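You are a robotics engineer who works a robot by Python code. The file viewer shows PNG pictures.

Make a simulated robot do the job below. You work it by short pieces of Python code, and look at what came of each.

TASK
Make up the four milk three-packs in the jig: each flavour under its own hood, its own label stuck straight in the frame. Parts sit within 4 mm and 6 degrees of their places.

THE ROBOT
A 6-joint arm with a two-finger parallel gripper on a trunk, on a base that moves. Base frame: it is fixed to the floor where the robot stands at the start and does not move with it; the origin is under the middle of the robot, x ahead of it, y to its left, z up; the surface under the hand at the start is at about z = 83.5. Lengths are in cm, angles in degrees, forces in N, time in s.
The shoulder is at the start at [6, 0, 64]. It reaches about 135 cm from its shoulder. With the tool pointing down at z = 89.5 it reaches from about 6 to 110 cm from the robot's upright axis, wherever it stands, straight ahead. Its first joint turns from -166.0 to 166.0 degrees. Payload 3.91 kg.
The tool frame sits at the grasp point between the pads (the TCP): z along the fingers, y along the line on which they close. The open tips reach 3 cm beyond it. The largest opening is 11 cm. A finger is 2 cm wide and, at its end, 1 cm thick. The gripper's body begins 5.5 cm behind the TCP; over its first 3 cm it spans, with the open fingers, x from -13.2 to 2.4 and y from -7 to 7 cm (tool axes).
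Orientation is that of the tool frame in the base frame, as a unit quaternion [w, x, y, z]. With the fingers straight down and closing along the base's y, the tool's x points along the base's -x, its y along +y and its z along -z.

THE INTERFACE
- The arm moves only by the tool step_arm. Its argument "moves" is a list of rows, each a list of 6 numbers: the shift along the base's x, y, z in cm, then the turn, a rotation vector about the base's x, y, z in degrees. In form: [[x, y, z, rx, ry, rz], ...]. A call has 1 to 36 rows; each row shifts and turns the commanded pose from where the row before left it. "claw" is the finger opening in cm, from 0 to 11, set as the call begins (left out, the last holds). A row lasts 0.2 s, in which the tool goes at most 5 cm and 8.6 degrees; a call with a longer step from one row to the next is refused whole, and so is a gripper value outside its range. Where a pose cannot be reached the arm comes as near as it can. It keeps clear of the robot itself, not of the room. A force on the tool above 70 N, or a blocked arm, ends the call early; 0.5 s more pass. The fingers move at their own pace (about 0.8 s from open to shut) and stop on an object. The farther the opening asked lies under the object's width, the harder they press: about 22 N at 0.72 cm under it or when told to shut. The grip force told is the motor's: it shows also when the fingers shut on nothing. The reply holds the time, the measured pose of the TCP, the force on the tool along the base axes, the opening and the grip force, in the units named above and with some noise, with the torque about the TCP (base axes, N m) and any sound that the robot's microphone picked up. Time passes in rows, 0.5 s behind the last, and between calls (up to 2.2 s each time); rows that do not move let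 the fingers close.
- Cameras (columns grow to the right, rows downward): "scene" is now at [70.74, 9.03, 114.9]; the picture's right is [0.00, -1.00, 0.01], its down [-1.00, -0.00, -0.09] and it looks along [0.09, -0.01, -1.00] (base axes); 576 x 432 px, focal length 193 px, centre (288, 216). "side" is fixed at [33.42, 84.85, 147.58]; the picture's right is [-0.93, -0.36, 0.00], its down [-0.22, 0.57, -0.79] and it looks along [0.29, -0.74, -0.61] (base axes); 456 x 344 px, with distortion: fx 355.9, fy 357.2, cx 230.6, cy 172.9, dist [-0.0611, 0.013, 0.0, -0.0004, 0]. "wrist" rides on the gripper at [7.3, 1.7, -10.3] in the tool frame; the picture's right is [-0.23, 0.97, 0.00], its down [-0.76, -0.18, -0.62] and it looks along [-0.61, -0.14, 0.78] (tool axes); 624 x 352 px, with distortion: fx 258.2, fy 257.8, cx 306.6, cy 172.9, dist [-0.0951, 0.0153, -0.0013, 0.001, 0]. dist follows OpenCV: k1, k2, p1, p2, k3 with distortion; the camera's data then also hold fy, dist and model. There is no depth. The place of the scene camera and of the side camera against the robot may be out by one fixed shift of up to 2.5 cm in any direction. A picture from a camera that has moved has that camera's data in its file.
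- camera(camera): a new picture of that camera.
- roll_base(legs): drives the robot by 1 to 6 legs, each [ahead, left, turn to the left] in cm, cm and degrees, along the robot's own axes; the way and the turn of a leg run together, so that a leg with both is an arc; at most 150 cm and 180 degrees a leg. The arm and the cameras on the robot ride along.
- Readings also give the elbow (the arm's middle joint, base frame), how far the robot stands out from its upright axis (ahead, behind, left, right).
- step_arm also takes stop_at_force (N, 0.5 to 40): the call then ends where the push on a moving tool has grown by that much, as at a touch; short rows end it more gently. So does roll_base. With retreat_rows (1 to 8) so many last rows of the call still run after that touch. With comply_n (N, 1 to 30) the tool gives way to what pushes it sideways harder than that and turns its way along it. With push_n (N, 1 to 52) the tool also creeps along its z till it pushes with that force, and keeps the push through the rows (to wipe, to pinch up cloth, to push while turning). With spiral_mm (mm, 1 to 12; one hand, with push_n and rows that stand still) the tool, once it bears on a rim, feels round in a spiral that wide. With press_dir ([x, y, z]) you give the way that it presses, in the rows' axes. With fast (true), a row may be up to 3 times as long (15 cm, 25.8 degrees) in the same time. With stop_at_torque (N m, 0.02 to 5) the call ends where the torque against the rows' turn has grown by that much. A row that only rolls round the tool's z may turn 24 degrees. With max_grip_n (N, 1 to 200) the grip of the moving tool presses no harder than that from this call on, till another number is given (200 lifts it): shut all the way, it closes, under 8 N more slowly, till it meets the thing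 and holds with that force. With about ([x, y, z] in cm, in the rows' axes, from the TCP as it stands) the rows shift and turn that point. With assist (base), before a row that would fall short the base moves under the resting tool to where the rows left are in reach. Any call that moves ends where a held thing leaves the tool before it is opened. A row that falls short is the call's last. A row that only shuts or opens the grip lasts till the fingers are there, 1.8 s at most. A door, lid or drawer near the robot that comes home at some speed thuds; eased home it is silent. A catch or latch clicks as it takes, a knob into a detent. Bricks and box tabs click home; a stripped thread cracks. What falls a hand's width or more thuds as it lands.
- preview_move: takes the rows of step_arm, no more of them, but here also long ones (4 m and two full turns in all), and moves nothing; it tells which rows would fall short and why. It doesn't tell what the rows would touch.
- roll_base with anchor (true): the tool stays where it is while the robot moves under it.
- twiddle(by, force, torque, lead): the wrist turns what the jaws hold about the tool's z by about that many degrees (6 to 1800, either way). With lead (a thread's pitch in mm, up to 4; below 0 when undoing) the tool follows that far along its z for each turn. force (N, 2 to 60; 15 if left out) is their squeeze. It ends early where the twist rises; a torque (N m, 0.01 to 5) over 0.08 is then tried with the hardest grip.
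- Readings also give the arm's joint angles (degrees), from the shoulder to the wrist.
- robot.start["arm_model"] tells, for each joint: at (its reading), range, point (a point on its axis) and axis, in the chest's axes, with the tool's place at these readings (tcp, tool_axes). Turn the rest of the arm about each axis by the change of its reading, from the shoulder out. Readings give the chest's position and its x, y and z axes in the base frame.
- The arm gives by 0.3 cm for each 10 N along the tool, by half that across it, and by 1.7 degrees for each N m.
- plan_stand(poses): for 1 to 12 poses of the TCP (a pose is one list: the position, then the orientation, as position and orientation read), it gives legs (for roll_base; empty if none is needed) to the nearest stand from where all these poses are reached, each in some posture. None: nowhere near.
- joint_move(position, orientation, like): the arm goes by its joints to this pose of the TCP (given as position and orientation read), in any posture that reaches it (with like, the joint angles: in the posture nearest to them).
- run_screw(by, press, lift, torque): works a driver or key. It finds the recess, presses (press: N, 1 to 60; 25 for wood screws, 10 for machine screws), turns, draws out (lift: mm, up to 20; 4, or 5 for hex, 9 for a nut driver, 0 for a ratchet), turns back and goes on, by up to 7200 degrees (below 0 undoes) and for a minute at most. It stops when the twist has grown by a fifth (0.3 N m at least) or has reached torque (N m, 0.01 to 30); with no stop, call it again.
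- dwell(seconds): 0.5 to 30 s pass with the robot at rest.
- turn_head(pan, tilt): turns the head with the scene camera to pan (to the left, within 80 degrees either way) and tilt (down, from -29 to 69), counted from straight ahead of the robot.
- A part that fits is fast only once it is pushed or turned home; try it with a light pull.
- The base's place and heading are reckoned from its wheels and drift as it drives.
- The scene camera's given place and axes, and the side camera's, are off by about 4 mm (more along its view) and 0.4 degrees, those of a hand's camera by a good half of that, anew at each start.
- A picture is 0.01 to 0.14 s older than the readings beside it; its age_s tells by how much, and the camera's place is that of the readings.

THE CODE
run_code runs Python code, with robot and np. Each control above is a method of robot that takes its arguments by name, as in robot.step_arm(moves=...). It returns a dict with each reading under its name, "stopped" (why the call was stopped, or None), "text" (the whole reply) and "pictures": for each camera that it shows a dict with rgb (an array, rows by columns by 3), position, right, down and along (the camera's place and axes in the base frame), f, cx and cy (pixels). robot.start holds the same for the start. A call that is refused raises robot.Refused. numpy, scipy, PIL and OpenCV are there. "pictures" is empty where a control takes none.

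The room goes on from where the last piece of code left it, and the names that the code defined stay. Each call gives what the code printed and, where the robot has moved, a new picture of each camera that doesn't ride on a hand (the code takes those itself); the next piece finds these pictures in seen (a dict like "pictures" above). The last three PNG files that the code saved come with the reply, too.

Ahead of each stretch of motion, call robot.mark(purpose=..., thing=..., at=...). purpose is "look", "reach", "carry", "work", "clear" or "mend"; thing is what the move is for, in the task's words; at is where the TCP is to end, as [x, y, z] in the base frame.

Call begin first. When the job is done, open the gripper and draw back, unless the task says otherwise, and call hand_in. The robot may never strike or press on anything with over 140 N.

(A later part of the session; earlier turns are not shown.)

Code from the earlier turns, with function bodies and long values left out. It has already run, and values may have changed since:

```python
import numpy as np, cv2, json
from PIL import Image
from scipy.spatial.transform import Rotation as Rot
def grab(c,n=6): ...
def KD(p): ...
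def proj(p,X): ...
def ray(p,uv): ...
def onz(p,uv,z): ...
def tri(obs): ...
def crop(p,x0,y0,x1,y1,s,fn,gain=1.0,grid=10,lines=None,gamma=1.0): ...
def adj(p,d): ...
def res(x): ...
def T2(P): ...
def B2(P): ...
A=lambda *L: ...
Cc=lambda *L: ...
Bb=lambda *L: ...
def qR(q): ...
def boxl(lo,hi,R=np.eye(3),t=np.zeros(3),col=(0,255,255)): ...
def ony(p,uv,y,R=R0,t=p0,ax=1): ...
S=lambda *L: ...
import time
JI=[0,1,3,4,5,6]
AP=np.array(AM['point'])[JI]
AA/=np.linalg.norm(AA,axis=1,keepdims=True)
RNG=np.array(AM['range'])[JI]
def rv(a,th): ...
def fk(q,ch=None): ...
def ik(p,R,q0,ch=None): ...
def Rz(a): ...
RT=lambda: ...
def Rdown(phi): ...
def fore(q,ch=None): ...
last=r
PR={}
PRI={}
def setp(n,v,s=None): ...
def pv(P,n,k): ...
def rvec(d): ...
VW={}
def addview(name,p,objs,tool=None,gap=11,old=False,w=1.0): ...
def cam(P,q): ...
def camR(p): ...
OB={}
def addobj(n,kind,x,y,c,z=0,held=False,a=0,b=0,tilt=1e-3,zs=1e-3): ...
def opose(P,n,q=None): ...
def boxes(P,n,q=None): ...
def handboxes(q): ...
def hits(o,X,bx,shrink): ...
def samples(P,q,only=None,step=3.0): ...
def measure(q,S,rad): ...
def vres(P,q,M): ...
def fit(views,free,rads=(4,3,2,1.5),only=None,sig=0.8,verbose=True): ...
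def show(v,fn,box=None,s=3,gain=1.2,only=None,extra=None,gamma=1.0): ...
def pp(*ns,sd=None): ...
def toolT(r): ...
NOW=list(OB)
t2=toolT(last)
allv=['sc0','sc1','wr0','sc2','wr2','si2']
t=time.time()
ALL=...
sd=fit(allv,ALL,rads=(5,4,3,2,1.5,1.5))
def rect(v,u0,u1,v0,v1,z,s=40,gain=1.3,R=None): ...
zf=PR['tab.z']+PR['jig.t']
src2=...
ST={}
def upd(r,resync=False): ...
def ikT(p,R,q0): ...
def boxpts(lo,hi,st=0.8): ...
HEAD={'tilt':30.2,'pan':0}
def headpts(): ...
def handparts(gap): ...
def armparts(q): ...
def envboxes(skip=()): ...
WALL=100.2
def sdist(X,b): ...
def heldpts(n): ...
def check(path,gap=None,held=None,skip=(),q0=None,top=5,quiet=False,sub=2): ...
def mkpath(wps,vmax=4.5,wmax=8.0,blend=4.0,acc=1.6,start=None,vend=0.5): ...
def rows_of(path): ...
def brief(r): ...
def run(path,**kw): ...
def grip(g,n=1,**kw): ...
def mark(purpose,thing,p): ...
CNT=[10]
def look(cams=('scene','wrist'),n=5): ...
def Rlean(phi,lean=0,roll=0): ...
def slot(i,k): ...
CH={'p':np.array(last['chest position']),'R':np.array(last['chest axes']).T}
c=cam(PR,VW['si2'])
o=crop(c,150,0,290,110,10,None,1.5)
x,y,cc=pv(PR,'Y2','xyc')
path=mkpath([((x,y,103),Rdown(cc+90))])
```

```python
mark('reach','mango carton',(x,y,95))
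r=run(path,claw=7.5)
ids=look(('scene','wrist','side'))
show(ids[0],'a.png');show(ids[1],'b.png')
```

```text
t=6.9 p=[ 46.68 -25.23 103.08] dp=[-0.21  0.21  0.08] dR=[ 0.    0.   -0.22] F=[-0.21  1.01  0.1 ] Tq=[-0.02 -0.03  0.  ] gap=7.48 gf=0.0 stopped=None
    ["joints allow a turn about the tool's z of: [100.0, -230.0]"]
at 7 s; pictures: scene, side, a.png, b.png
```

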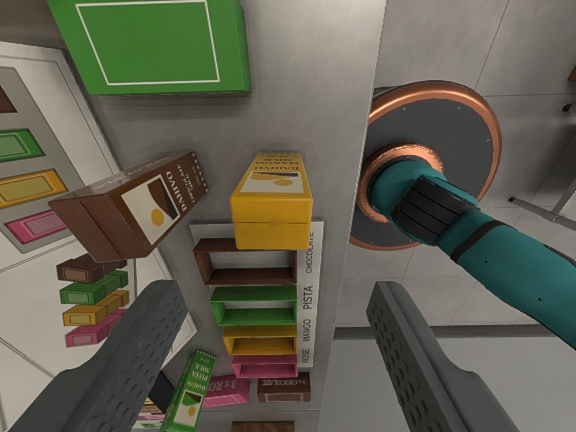

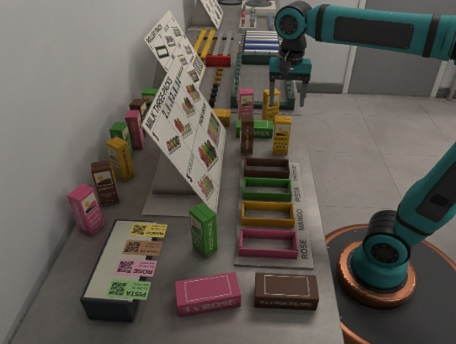

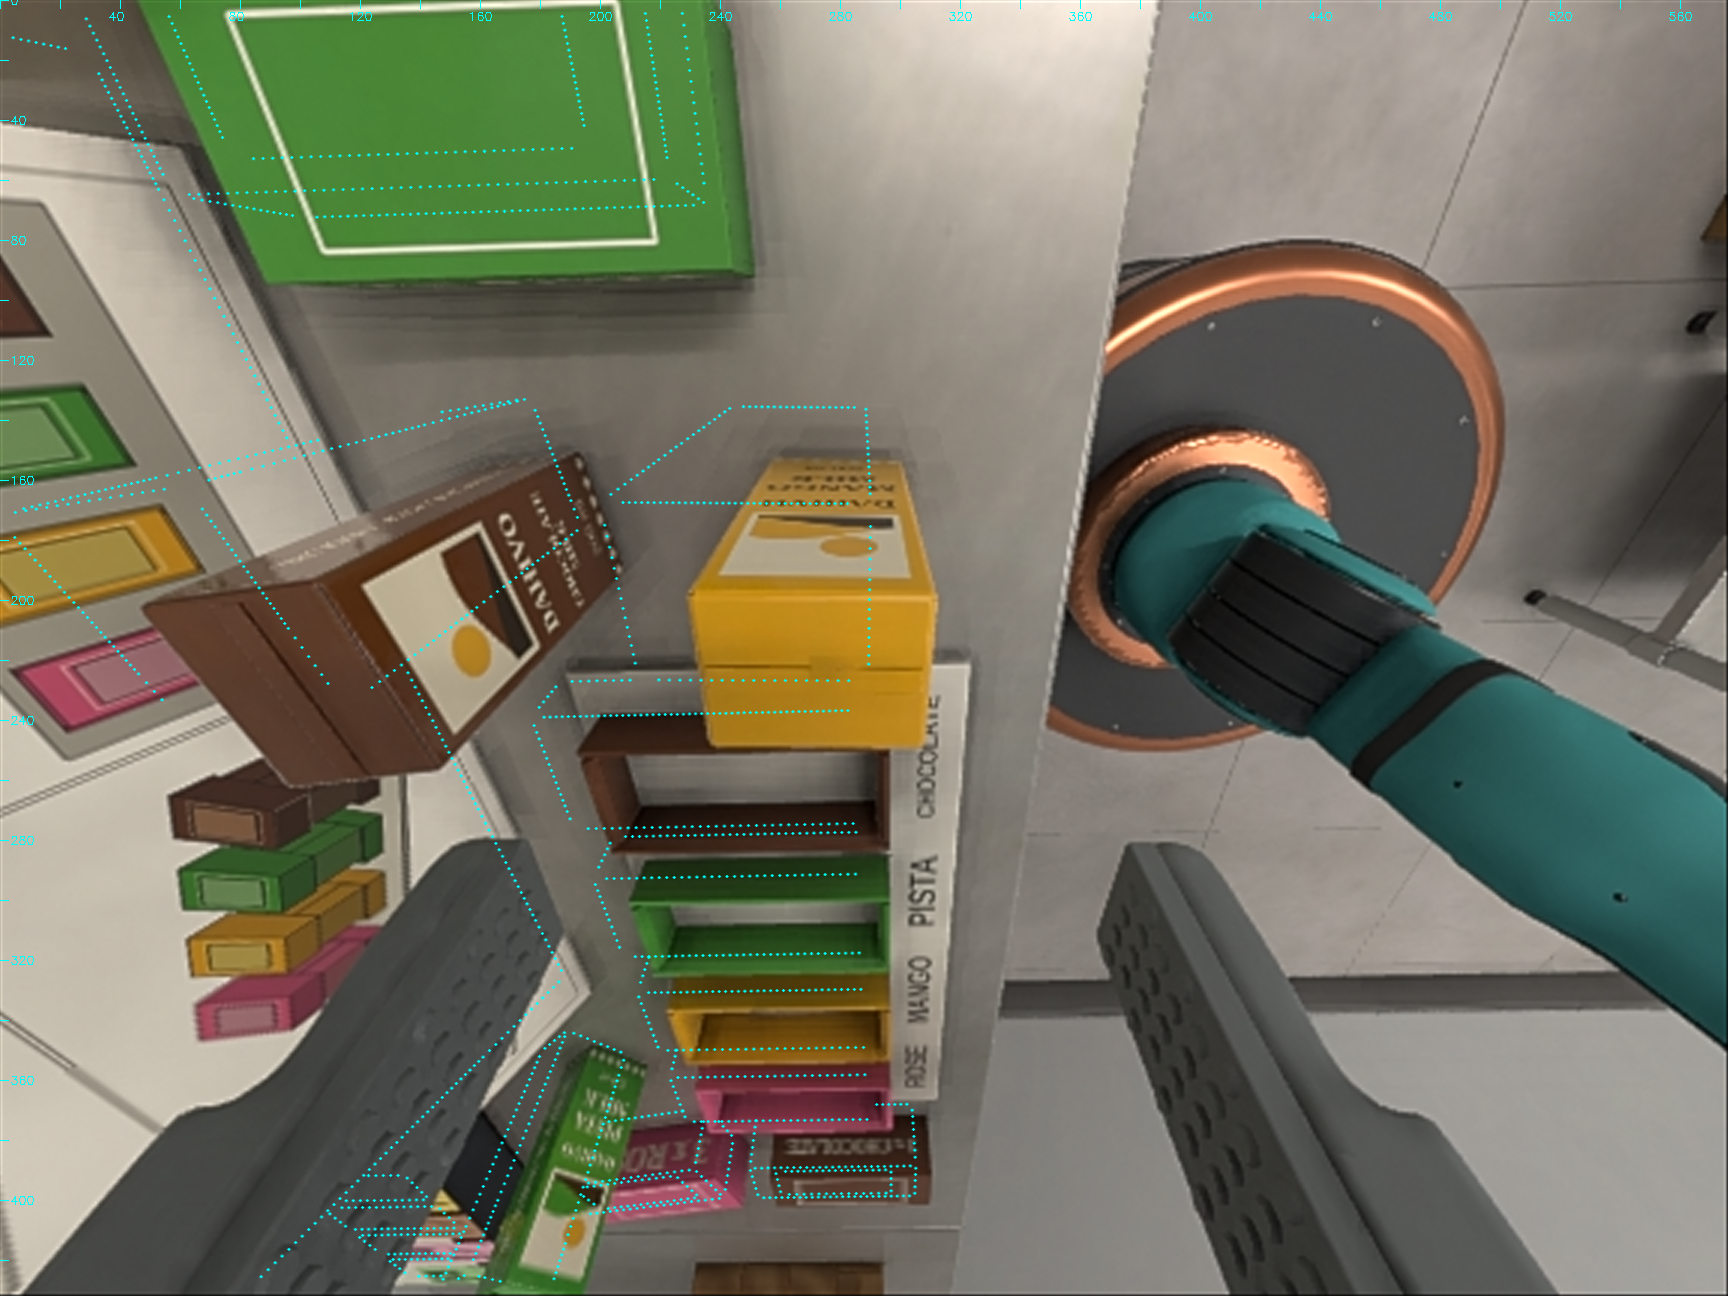

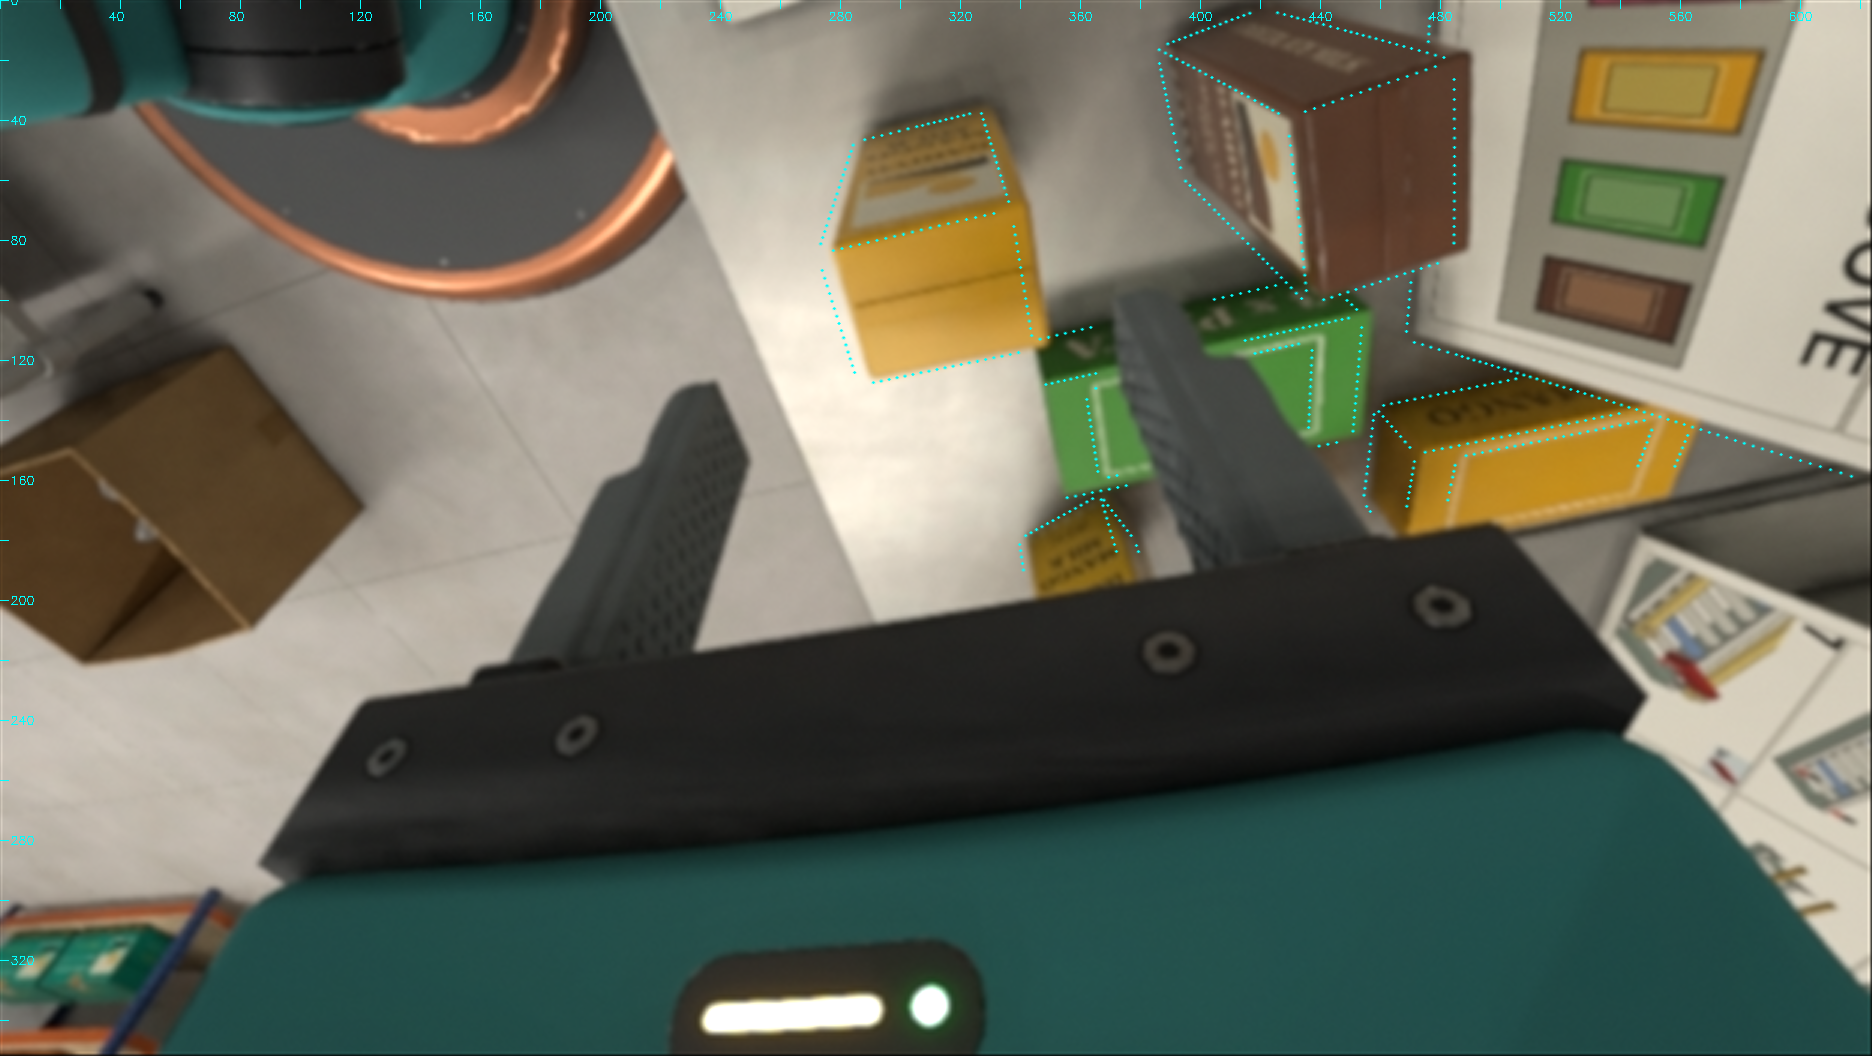

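```python
sh=t2[1]@pv(PR,'scT','xyz')
for c_,v in zip('xyz',sh): setp('scB.'+c_,v,1.5); setp('scT.'+c_,0,1e-3)
allv=['sc0','sc1','wr0','sc2','wr2','si2']+ids[:2]
ALL=['tab','carton','hood','frame','jig','sign','label','scene','wrist','scB','side','old']+[n for n in NOW if n not in('block','jig','sign')]+allv
# first let only the new views move
for v in ids[:2]:
    for c_ in 'xyz': PRI[v+'.'+c_]=(0,0.5)
    for c_ in 'abc': PRI[v+'.'+c_]=(0,0.5)
fit(ids[:2],ids[:2],rads=(8,6,4,3,2)); pp(*ids[:2])
for v in ids[:2]:
    for c_ in 'xyz': PRI[v+'.'+c_]=(0,0.04)
    for c_ in 'abc': PRI[v+'.'+c_]=(0,0.06)
sd=fit(allv,ALL,rads=(2.5,2,1.5))
pp(*ALL,sd=sd)
show(ids[0],'a.png');show(ids[1],'b.png')
```

```text
fit {'sc11': (1049, 0.24), 'wr11': (382, 0.2)}
sc11 x=-0.15 y=0.18 z=0.08 a=-0.11 b=0.15 c=-0.00
wr11 x=-0.40 y=-0.03 z=0.00 a=0.11 b=-0.05 c=-0.10
fit {'sc0': (1312, 0.13), 'sc1': (1188, 0.16), 'wr0': (722, 0.22), 'sc2': (1275, 0.16), 'wr2': (544, 0.21), 'si2': (1140, 0.17), 'sc11': (955, 0.15), 'wr11': (368, 0.22)}
tab z=83.46(0.15)
carton l=4.67(0.02) w=3.64(0.01) h=11.75(0.04)
hood l=12.20(0.04) w=5.57(0.02) h=3.82(0.03)
frame l=8.54(0.03) w=4.31(0.02)
jig x=51.75(0.06) y=0.41(0.06) c=-0.09(0.11) t=0.82(0.04) p=9.47(0.03) h=2.54(0.03) l=12.78(0.04) w=6.15(0.02)
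sign x=64.80(0.07) y=-15.67(0.07) c=0.92(0.11) e=59.83(0.10) z0=83.97(0.16) h=29.95(0.09) w=41.96(0.11)
label z=90.42(0.15) l=7.70(0.04) w=3.86(0.02)
scene x=0.17(0.06) y=0.19(0.08) z=-0.38(0.08) a=-0.36(0.05) b=-0.21(0.05) c=0.48(0.09) cx=-0.71(0.19) cy=-0.73(0.22)
wrist x=-0.07(0.06) y=0.17(0.11) z=0.15(0.12) a=0.06(0.09) b=0.05(0.08) c=0.24(0.09) cx=-0.24(0.33) cy=-0.27(0.39)
scB x=-0.34(0.06) y=-1.87(0.07) z=-0.12(0.18)
side x=-0.23(0.20) y=-2.28(0.22) z=-0.48(0.22) a=0.02(0.06) b=-0.30(0.11) c=-0.18(0.10)
old x=0.09(0.05) y=-0.02(0.05) c=-0.03(0.05) z=0.04(0.03)
LY x=78.01(0.11) y=16.85(0.11) c=-0.02(0.44)
LB x=77.93(0.12) y=21.85(0.12) c=0.21(0.51)
LP x=77.94(0.12) y=26.84(0.13) c=0.49(0.74)
LG x=77.95(0.14) y=31.97(0.14) c=3.32(1.17)
P1 x=94.48(0.16) y=10.87(0.16) c=69.59(1.64)
B1 x=93.08(0.17) y=1.85(0.19) c=17.96(3.58)
Y1 x=92.75(0.16) y=-9.70(0.19) c=-34.88(2.01)
G1 x=95.03(0.17) y=-18.29(0.23) c=87.74(1.89)
P2 x=93.14(0.17) y=-25.87(0.25) c=97.15(1.50)
B2 x=93.71(0.19) y=-33.79(0.30) c=85.24(2.58)
G2 x=91.59(0.23) y=-42.07(0.31) c=-4.55(6.83)
G3 x=66.08(0.08) y=15.38(0.09) c=-44.59(0.30)
P3 x=58.84(0.08) y=-44.13(0.11) c=11.07(0.43)
Y3 x=49.98(0.08) y=-44.52(0.11) c=22.45(0.32)
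Y2 x=47.14(0.06) y=-25.64(0.07) c=-2.01(0.26)
B3 x=57.86(0.06) y=-25.50(0.07) c=96.84(0.24)
HP x=63.85(0.10) y=28.37(0.12) c=14.68(0.30)
HB x=48.44(0.09) y=26.83(0.12) c=0.21(0.32)
HG x=55.47(0.07) y=-35.94(0.09) c=-0.15(0.14)
HY x=70.40(0.10) y=-43.06(0.11) c=-0.63(0.29)
sc0 x=-0.01(0.04) y=-0.00(0.03) z=-0.01(0.03) a=0.03(0.04) b=-0.02(0.05) c=-0.00(0.04)
sc1 x=0.02(0.04) y=0.01(0.03) z=-0.02(0.03) a=-0.01(0.04) b=-0.02(0.04) c=-0.01(0.04)
wr0 x=-0.01(0.04) y=-0.01(0.04) z=0.06(0.03) a=0.01(0.05) b=0.02(0.05) c=0.00(0.05)
sc2 x=-0.00(0.04) y=-0.01(0.04) z=-0.00(0.03) a=0.02(0.04) b=-0.01(0.04) c=0.01(0.04)
wr2 x=0.01(0.04) y=0.01(0.04) z=-0.05(0.03) a=-0.02(0.05) b=-0.01(0.05) c=0.01(0.05)
si2 
sc11 x=-0.00(0.04) y=-0.00(0.04) z=0.03(0.03) a=-0.04(0.04) b=0.05(0.05) c=0.01(0.04)
wr11 x=-0.01(0.04) y=-0.00(0.04) z=-0.01(0.03) a=0.01(0.05) b=-0.01(0.05) c=0.00(0.05)
at 7 s; pictures: a.png, b.png
```

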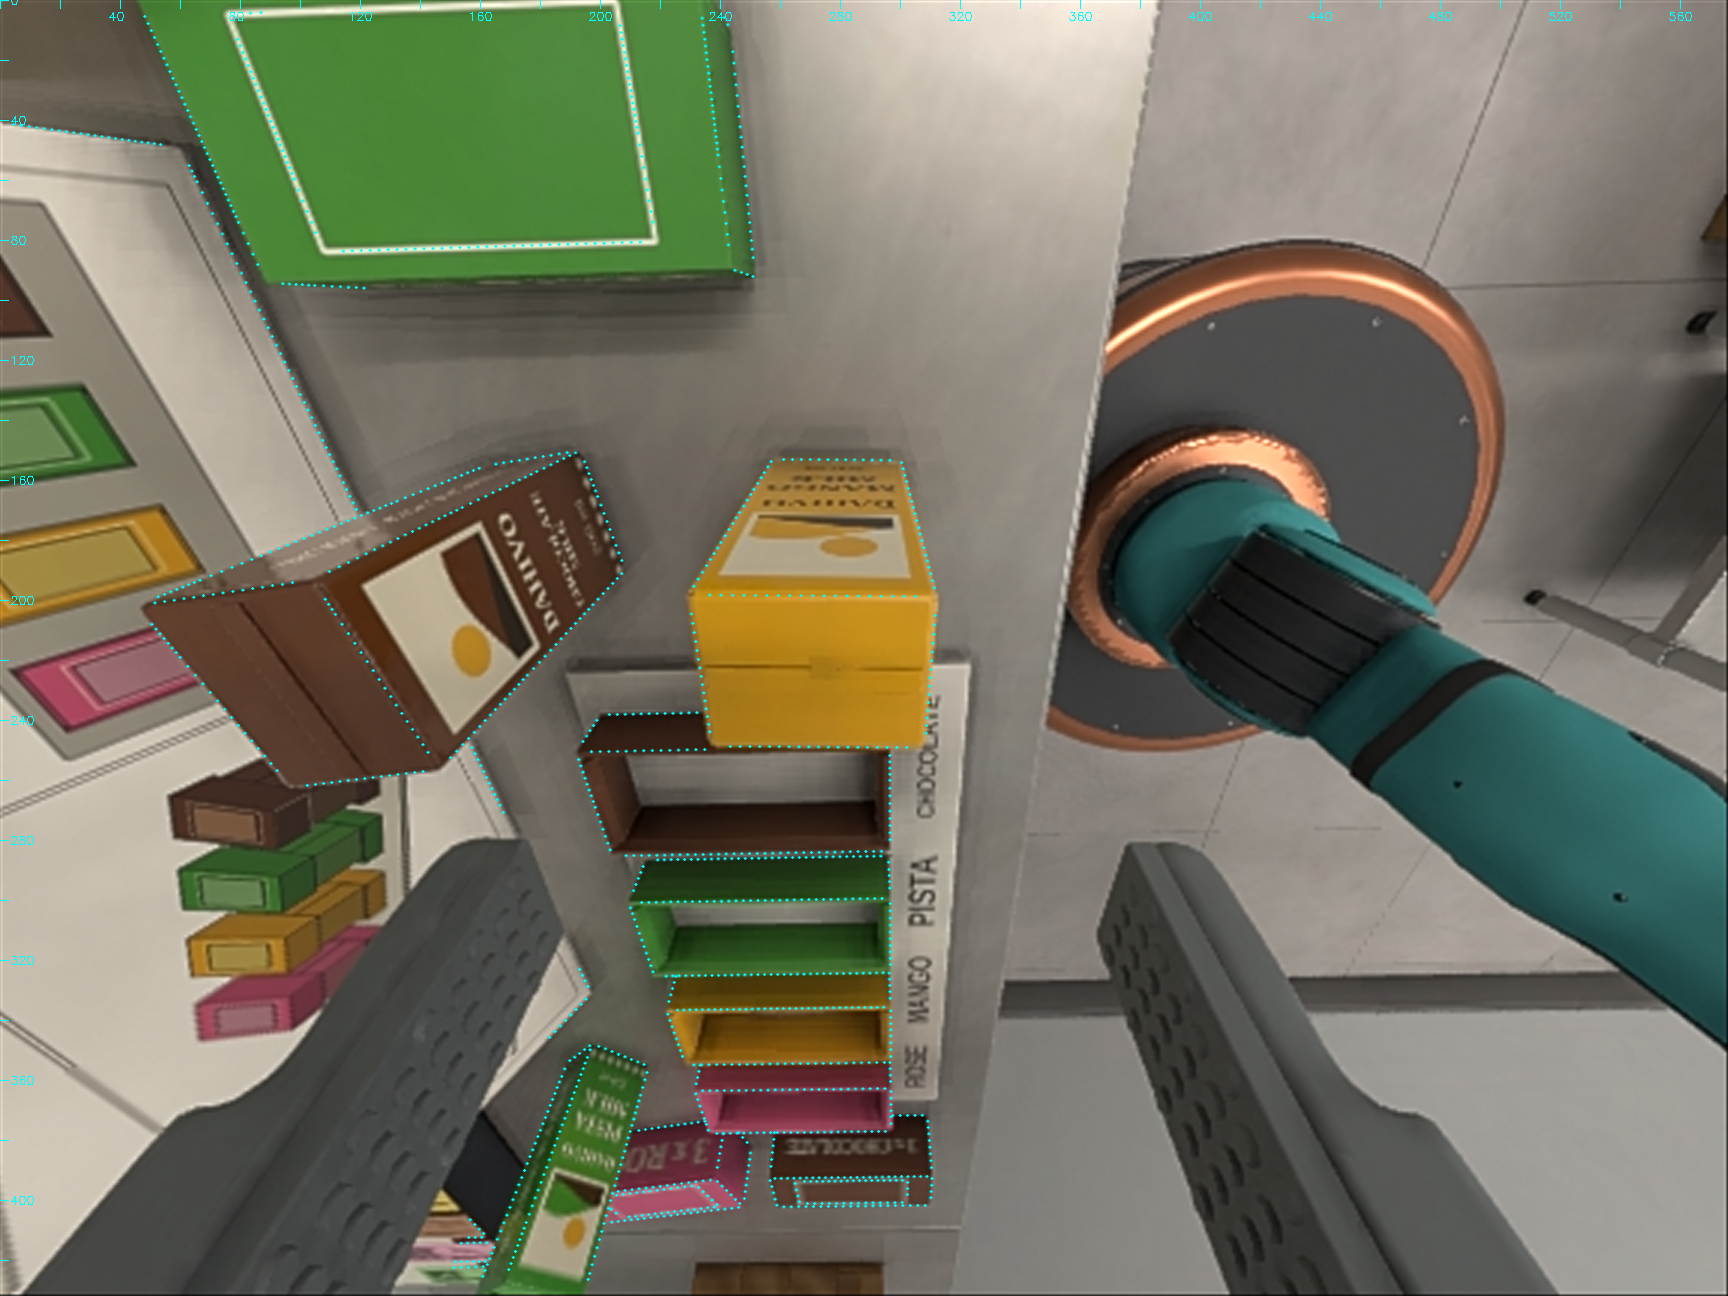

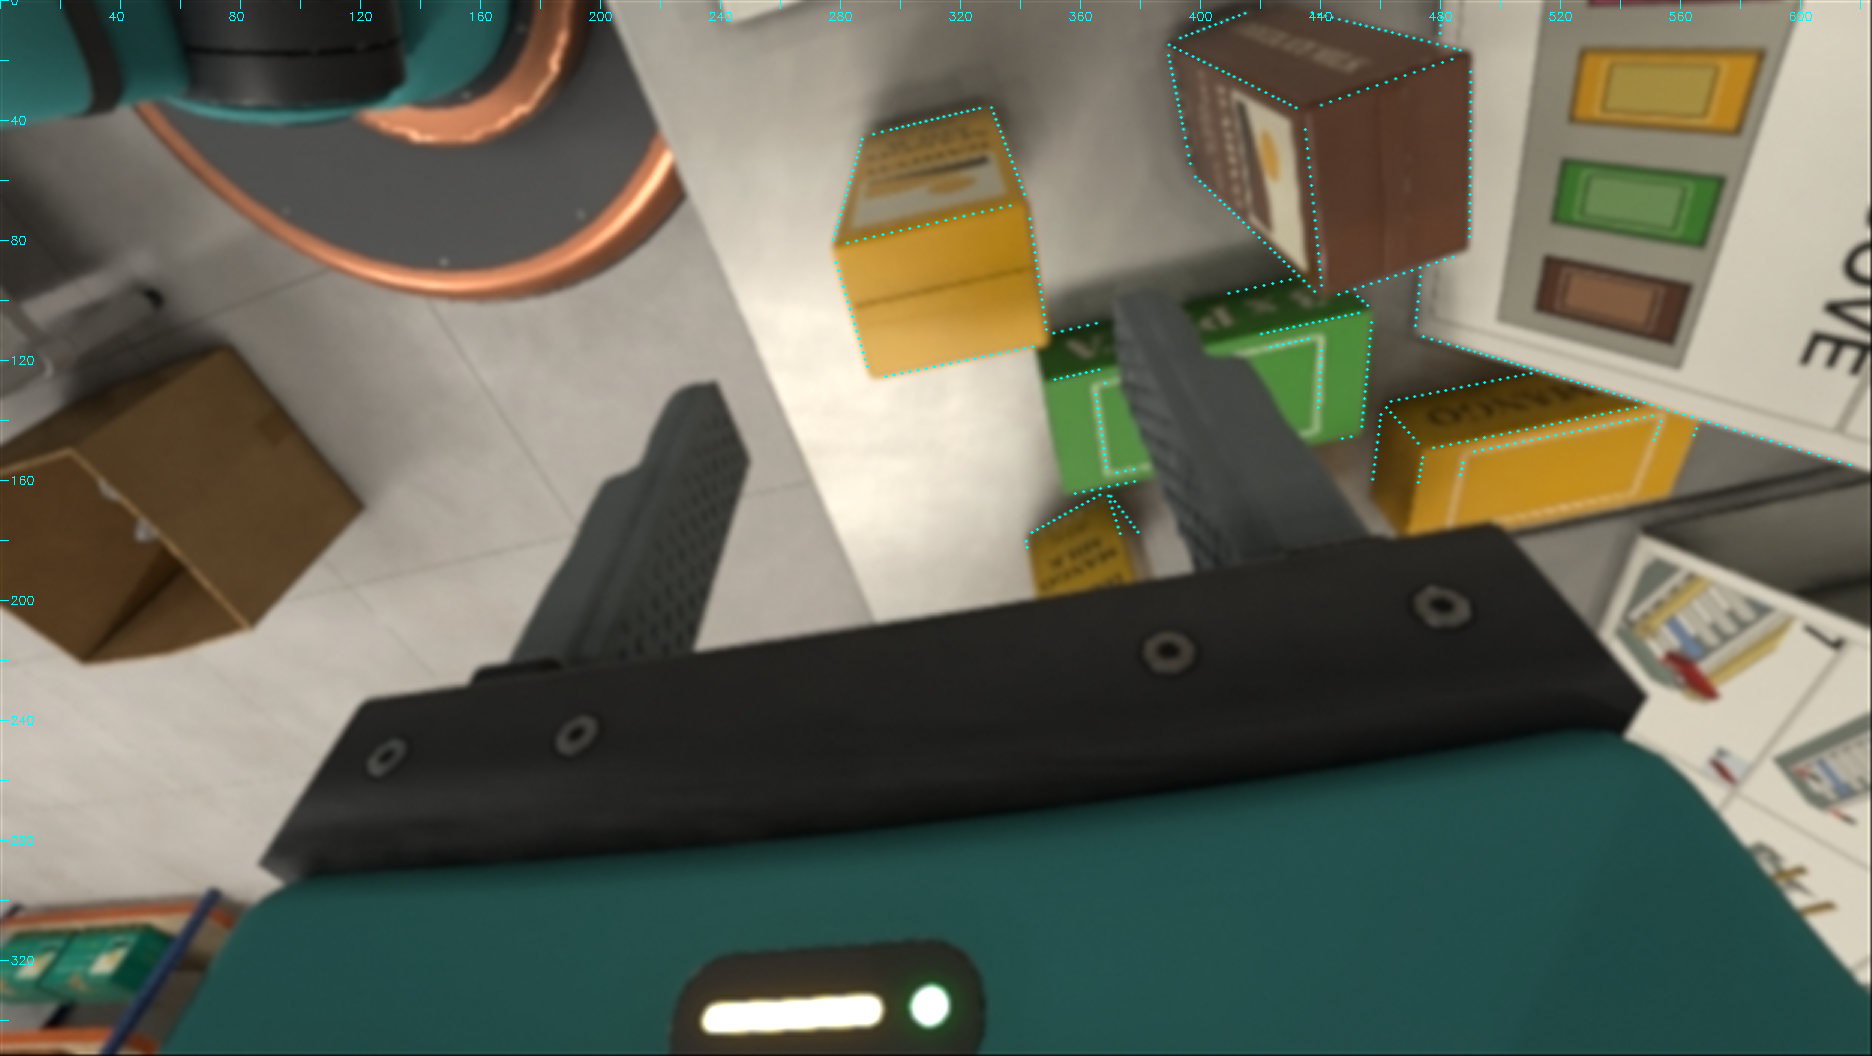

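```python
src3=r'''
def sync(): ST['cp'],ST['cR']=ST['p'].copy(),ST['R'].copy()
def ctop(n): return np.array([PR[n+'.x'],PR[n+'.y'],PR['tab.z']+PR[OB[n]['kind']+'.h']+PR[n+'.z']])
def tohand(n):
    "object n goes into the hand (centred and squared by the jaws)"
    R,t=opose(PR,n); t=ctop(n); F=ST['R']@np.diag([1,-1,-1.]); tl=F.T@(t-ST['p']); Rl=F.T@R
    c=np.degrees(np.arctan2(Rl[1,0],Rl[0,0])); c90=round(c/90)*90; ab=Rot.from_matrix(Rl@Rz(-c)).as_rotvec(degrees=True)
    h=n+'h'; addobj(h,OB[n]['kind'],tl[0],0,c90,z=tl[2],held=True,a=0,b=ab[1],tilt=2,zs=0.15)
    PRI[h+'.x']=(tl[0],0.2); PRI[h+'.y']=(0,0.1); PRI[h+'.c']=(c90,1.0); PRI[h+'.a']=(0,1.0)
    NOW.remove(n); NOW.append(h); print('in hand',tl,round(c,1),ab); return h
def toolfor(h,top,yaw,near=None):
    "tool pose that puts held object's top centre at top, upright, long axis at yaw (mod 180, nearest to given tool R)"
    Rl=rvec(np.array([PR[h+'.a'],PR[h+'.b'],0]))@Rz(PR[h+'.c']); tl=pv(PR,h,'xyz'); near=ST['R'] if near is None else near; best=None
    for k in(0,180):
        F=Rz(yaw+k)@Rl.T; R=F@np.diag([1,-1,-1.]); d=Rot.from_matrix(R@near.T).magnitude()
        if best is None or d<best[0]: best=(d,np.array(top)-F@tl,R)
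    return best[1],best[2]
def release(h,n,z=None):
    R,t=opose(PR,h,{'tool':(ST['p'],ST['R'])}); k=OB[h]['kind']; c=np.degrees(np.arctan2(R[1,0],R[0,0]))
    addobj(n,k,t[0],t[1],c,z=PR['jig.t'] if z is None else z); PRI[n+'.x']=(t[0],0.3);PRI[n+'.y']=(t[1],0.3);PRI[n+'.c']=(c,3)
    NOW.remove(h); NOW.append(n); print('set at',t,round(c,1))
'''
open('lib3.py','w').write(src3); exec(src3)
sync()
T=ctop('Y2'); Rg=Rdown(PR['Y2.c']+90); pg=T+[0,0,-0.3]
path=mkpath([(pg,Rg)]); check(path,7.5)
r=run(path)
r=grip(4.1)
h=tohand('Y2')
ZJ=PR['tab.z']+PR['jig.t']+PR['carton.h']
tgt=np.r_[slot(1,-3.85),ZJ]
p1,R1=toolfor(h,tgt+[0,0,3.8],90+PR['jig.c'],Rdown(180))
path=mkpath([(pg+[0,0,6.5],Rg,3),(p1+[0,-2,2],R1,3),(p1,R1)]); check(path,4.6,held=h,top=7)
```

```text
rows 5 ikerr 0.00 qend [  8. -20. 121.   0.  79.  67.] limit margin [156.  63.  26. 164.  27. 105.] max dq [0. 0. 3. 0. 3. 0.]
    fingers-Y2 1.2@2.5; fingers-B3 3.5@5; body-Y2 5.2@5; head-Y2 5.3@5; upper-table 18.9@0
t=8.4 p=[ 47.23 -25.83  95.09] dp=[ 0.09 -0.19  0.18] dR=[ 0.    0.   -0.14] F=[-0.34 -0.42  1.2 ] Tq=[0.02 0.01 0.01] gap=7.48 gf=0.0 stopped=None
    ["joints allow a turn about the tool's z of: [100.0, -230.0]"]
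t=9.6 p=[ 47.4  -25.69  95.1 ] dp=[ 0.26 -0.06  0.19] dR=[-0.07  0.09  0.44] F=[-0.84 -0.68 -0.5 ] Tq=[-0.08 -0.04 -0.05] gap=4.77 gf=22.8 stopped=None
    ['mean force: [-0.26, -0.3, 0.15]', "joints allow a turn about the tool's z of: [100.0, -230.0]"]
in hand [0.05 0.26 0.11] -90.4 [-0.09 -0.07  0.  ]
rows 16 ikerr 0.00 qend [-38. -20. 116.  -0.  84.  21.] limit margin [126.  61.  26. 164.  28. 105.] max dq [4. 1. 3. 0. 3. 4.]
    held-table -0.2@0; held-jig12 1.3@16; held-jig13 1.3@16; held-jig11 1.3@16; held-jig33 3.0@4.5; held-jig31 3.0@5; held-jig32 3.1@7
at 10 s; pictures: scene, side
```

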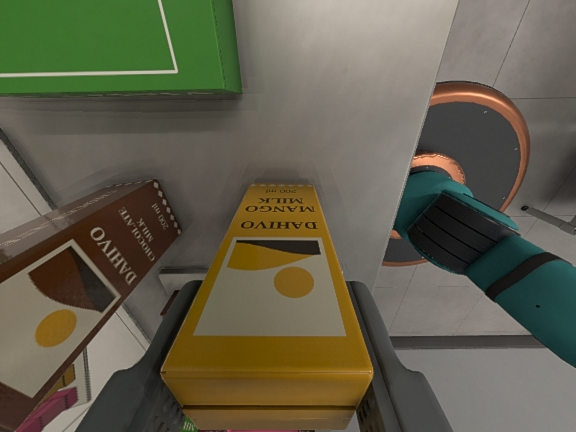

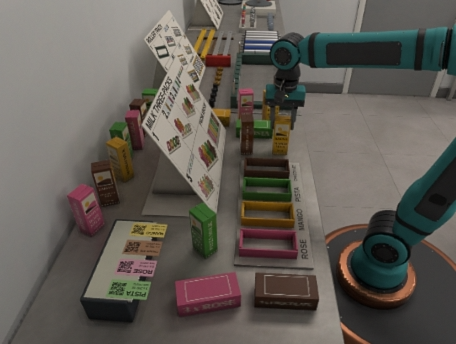

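```python
print(np.array([robot.camera(camera='wrist')['pictures']['wrist']['position'] for i in range(4)]))
mark('carry','mango carton',p1-[0,0,3.8])
r=run(path)
ids=look(('scene','wrist','side'))
print(np.array([robot.camera(camera='wrist')['pictures']['wrist']['position'] for i in range(3)]))
sd=fit(ids[:2],[h]+ids[:2],rads=(5,3,2,1.5)); pp(h,*ids[:2],sd=sd)
show(ids[0],'a.png');show(ids[1],'b.png');show(ids[2],'c.png',(200,80,330,270),7)
```

```text
[[ 52.61  -3.2  105.32]
 [ 52.61  -3.2  105.32]
 [ 52.61  -3.2  105.32]
 [ 52.61  -3.2  105.32]]
t=13.3 p=[48.01  5.17 99.97] dp=[0.06 0.01 0.25] dR=[-0.05 -0.27  0.01] F=[ 0.61 -0.4  -2.3 ] Tq=[ 0.01 -0.   -0.01] gap=4.77 gf=22.0 stopped=None
    ["joints allow a turn about the tool's z of: [150.0, -190.0]"]
[[ 36.84  18.54 110.16]
 [ 36.84  18.54 110.16]
 [ 36.84  18.54 110.16]]
fit {'sc12': (829, 0.16), 'wr12': (962, 0.24)}
Y2h x=0.18(0.01) y=0.06(0.01) c=-91.07(0.23) z=0.12(0.01) a=0.20(0.11) b=0.45(0.09)
sc12 x=0.02(0.01) y=-0.03(0.01) z=0.09(0.01) a=-0.00(0.04) b=-0.05(0.03) c=0.01(0.02)
wr12 x=0.00(0.02) y=0.03(0.01) z=-0.03(0.01) a=0.01(0.04) b=0.03(0.02) c=-0.06(0.02)
at 13 s; pictures: scene, side, a.png, b.png, c.png
```

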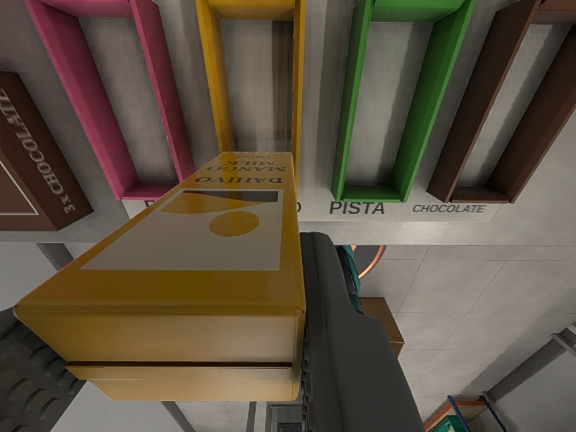

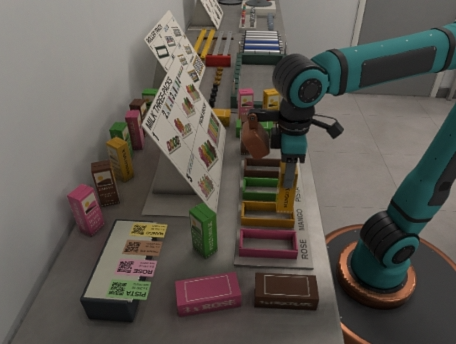

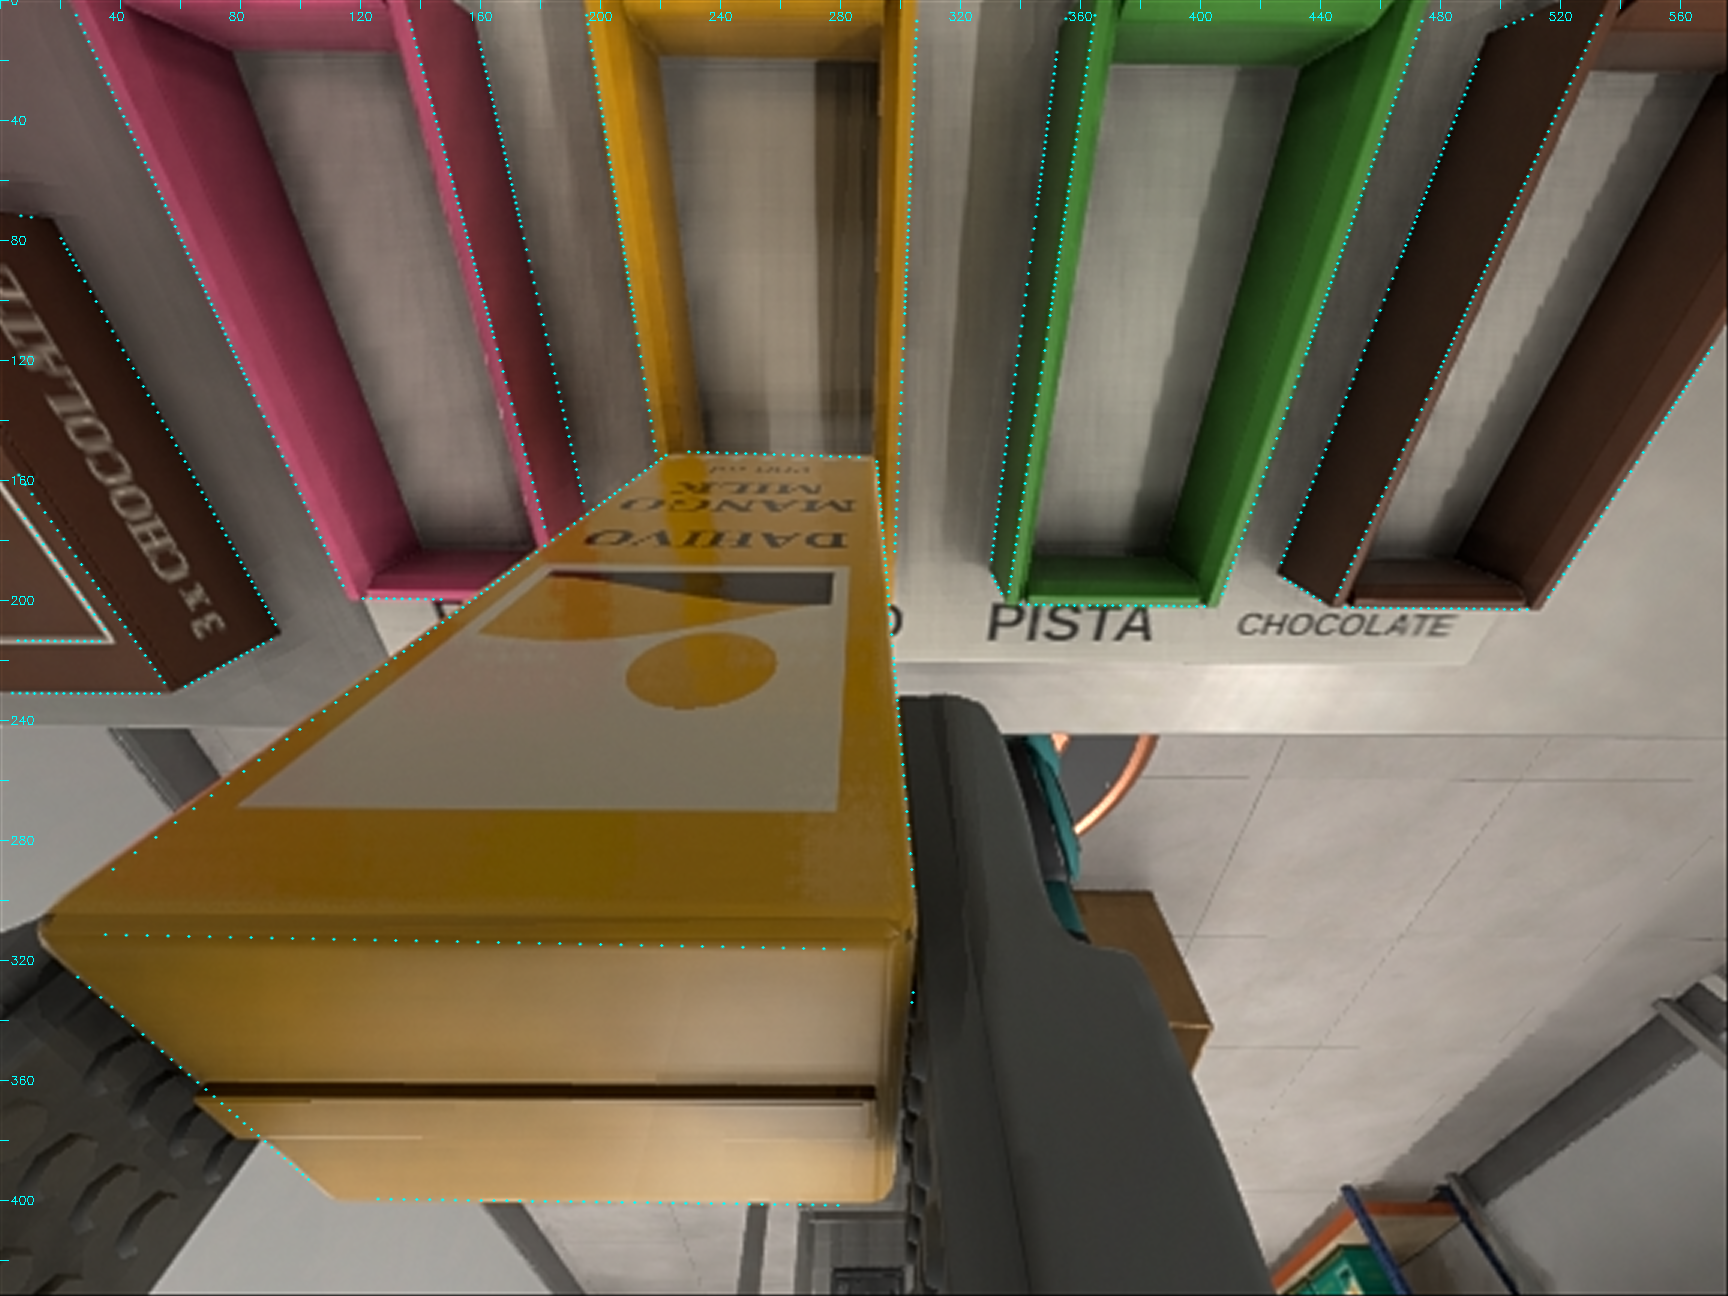

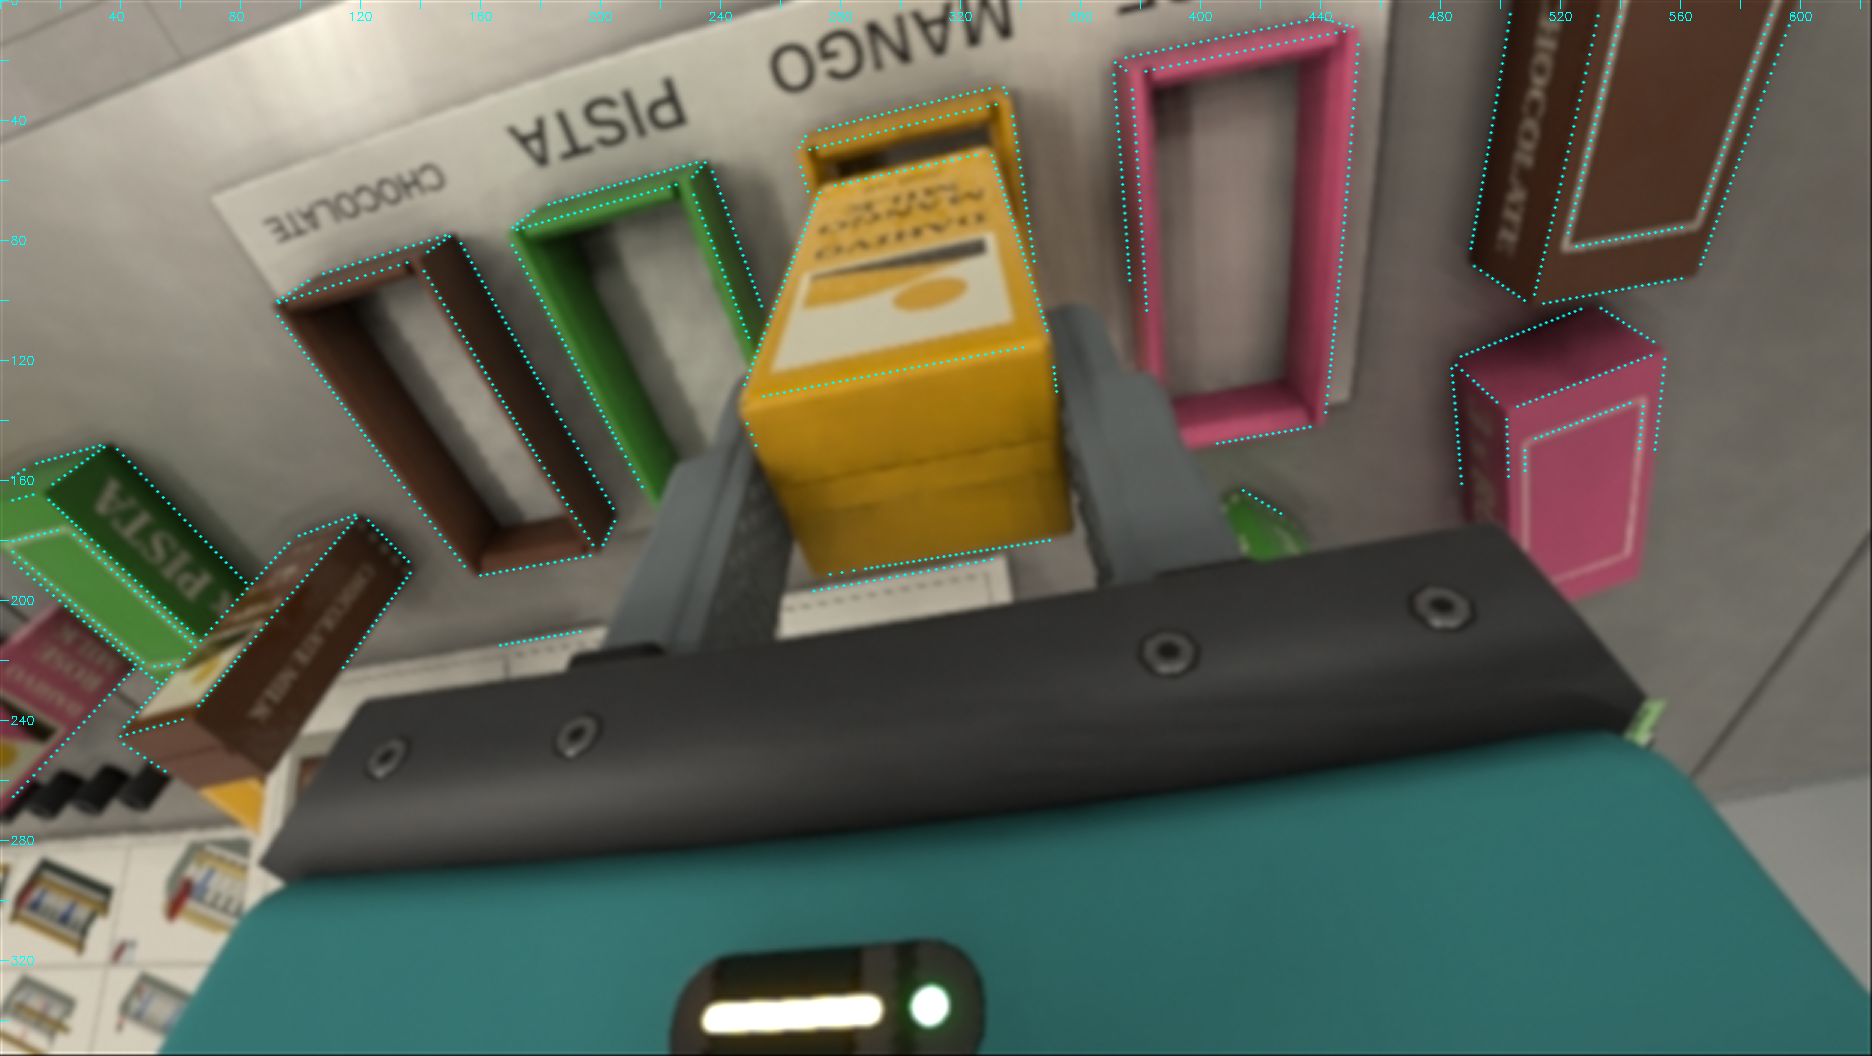

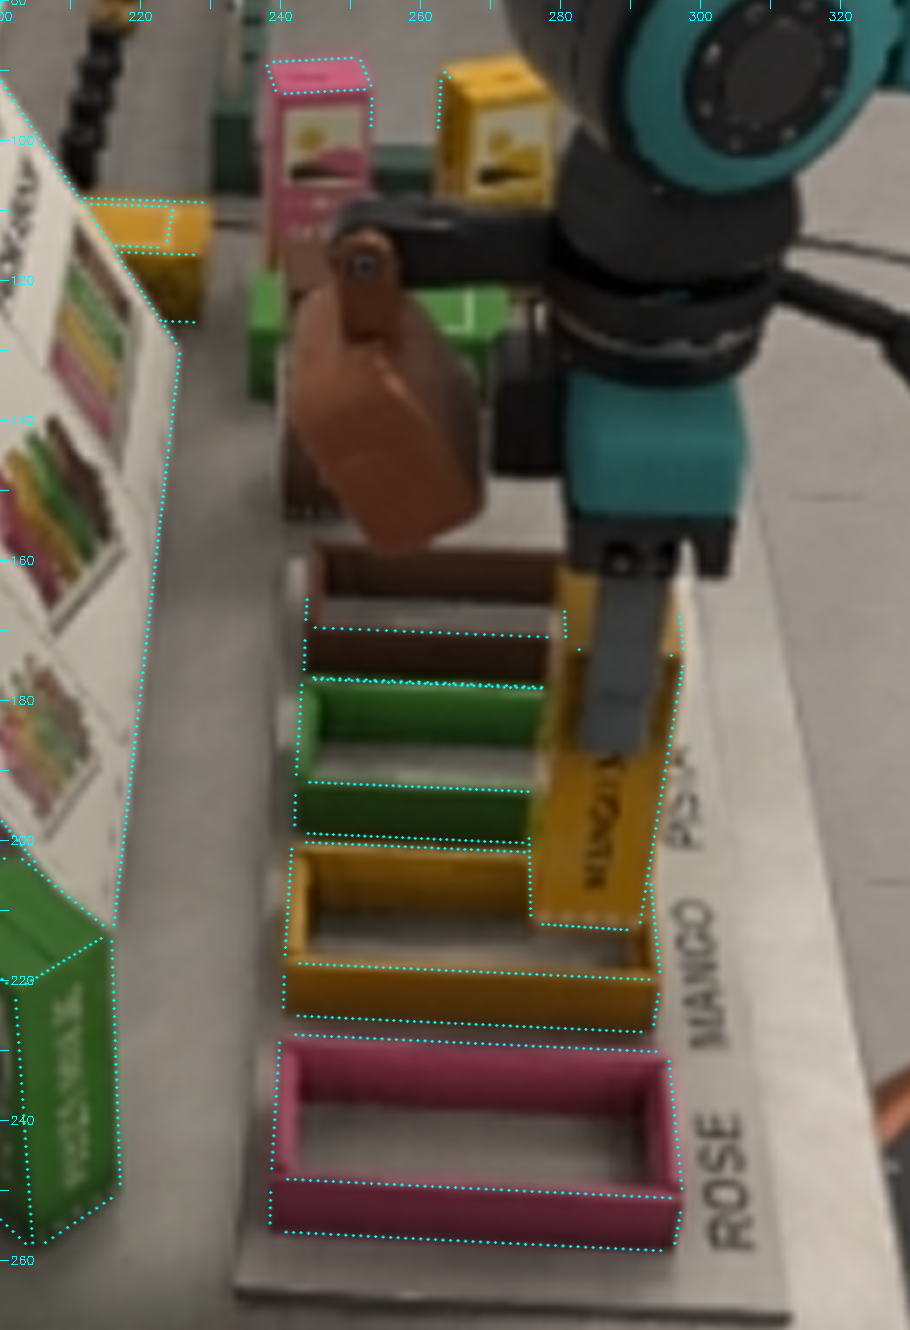

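```python
allv=['sc0','sc1','wr0','sc2','wr2','si2','sc11','wr11','sc12','wr12']
VW['sc12']['w']=VW['wr12']['w']=0.8
ALL=['tab','carton','hood','frame','jig','sign','label','scene','wrist','scB','side','old','Y2']+[n for n in NOW if n not in('block','jig','sign')]+allv
sd=fit(allv,ALL,rads=(2,1.5))
pp('tab','carton','hood','jig','scene','wrist','scB','old','Y2','Y2h','Y3','sc11','wr11','sc12','wr12',sd=sd)
zf=PR['tab.z']+PR['jig.t']
Image.fromarray(np.vstack([rect(v,44,59,-9,19,zf,s=55) for v in('sc12','wr12')])).save('a.png')
```

```text
fit {'sc0': (1326, 0.12), 'sc1': (1186, 0.16), 'wr0': (717, 0.2), 'sc2': (1270, 0.16), 'wr2': (540, 0.21), 'si2': (1132, 0.17), 'sc11': (955, 0.16), 'wr11': (366, 0.22), 'sc12': (822, 0.14), 'wr12': (950, 0.22)}
tab z=83.44(0.11)
carton l=4.68(0.01) w=3.65(0.01) h=11.77(0.03)
hood l=12.21(0.02) w=5.58(0.02) h=3.83(0.02)
jig x=51.76(0.05) y=0.43(0.04) c=-0.07(0.08) t=0.82(0.03) p=9.48(0.02) h=2.54(0.03) l=12.81(0.02) w=6.16(0.01)
scene x=0.16(0.05) y=0.19(0.06) z=-0.40(0.08) a=-0.36(0.05) b=-0.23(0.04) c=0.48(0.07) cx=-0.73(0.17) cy=-0.72(0.21)
wrist x=-0.04(0.05) y=0.17(0.08) z=0.14(0.09) a=0.10(0.08) b=0.07(0.07) c=0.23(0.07) cx=-0.30(0.30) cy=-0.25(0.36)
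scB x=-0.32(0.05) y=-1.87(0.05) z=-0.10(0.14)
old x=0.10(0.04) y=-0.01(0.04) c=-0.01(0.05) z=0.04(0.03)
Y2 x=47.16(0.05) y=-25.65(0.05) c=-2.02(0.25)
Y2h x=0.18(0.05) y=0.05(0.04) c=-90.77(0.30) z=0.12(0.10) a=0.12(0.14) b=0.50(0.11)
Y3 x=50.01(0.07) y=-44.57(0.07) c=22.46(0.31)
sc11 x=-0.01(0.04) y=-0.01(0.04) z=0.01(0.02) a=-0.05(0.04) b=0.05(0.05) c=0.01(0.04)
wr11 x=-0.01(0.04) y=0.01(0.04) z=-0.00(0.03) a=0.01(0.05) b=-0.01(0.05) c=0.01(0.05)
sc12 x=0.00(0.03) y=-0.01(0.03) z=0.05(0.03) a=0.01(0.05) b=-0.02(0.04) c=0.00(0.04)
wr12 x=-0.00(0.03) y=0.02(0.03) z=-0.03(0.03) a=-0.00(0.05) b=0.01(0.04) c=-0.04(0.04)
at 13 s; pictures: a.png
```

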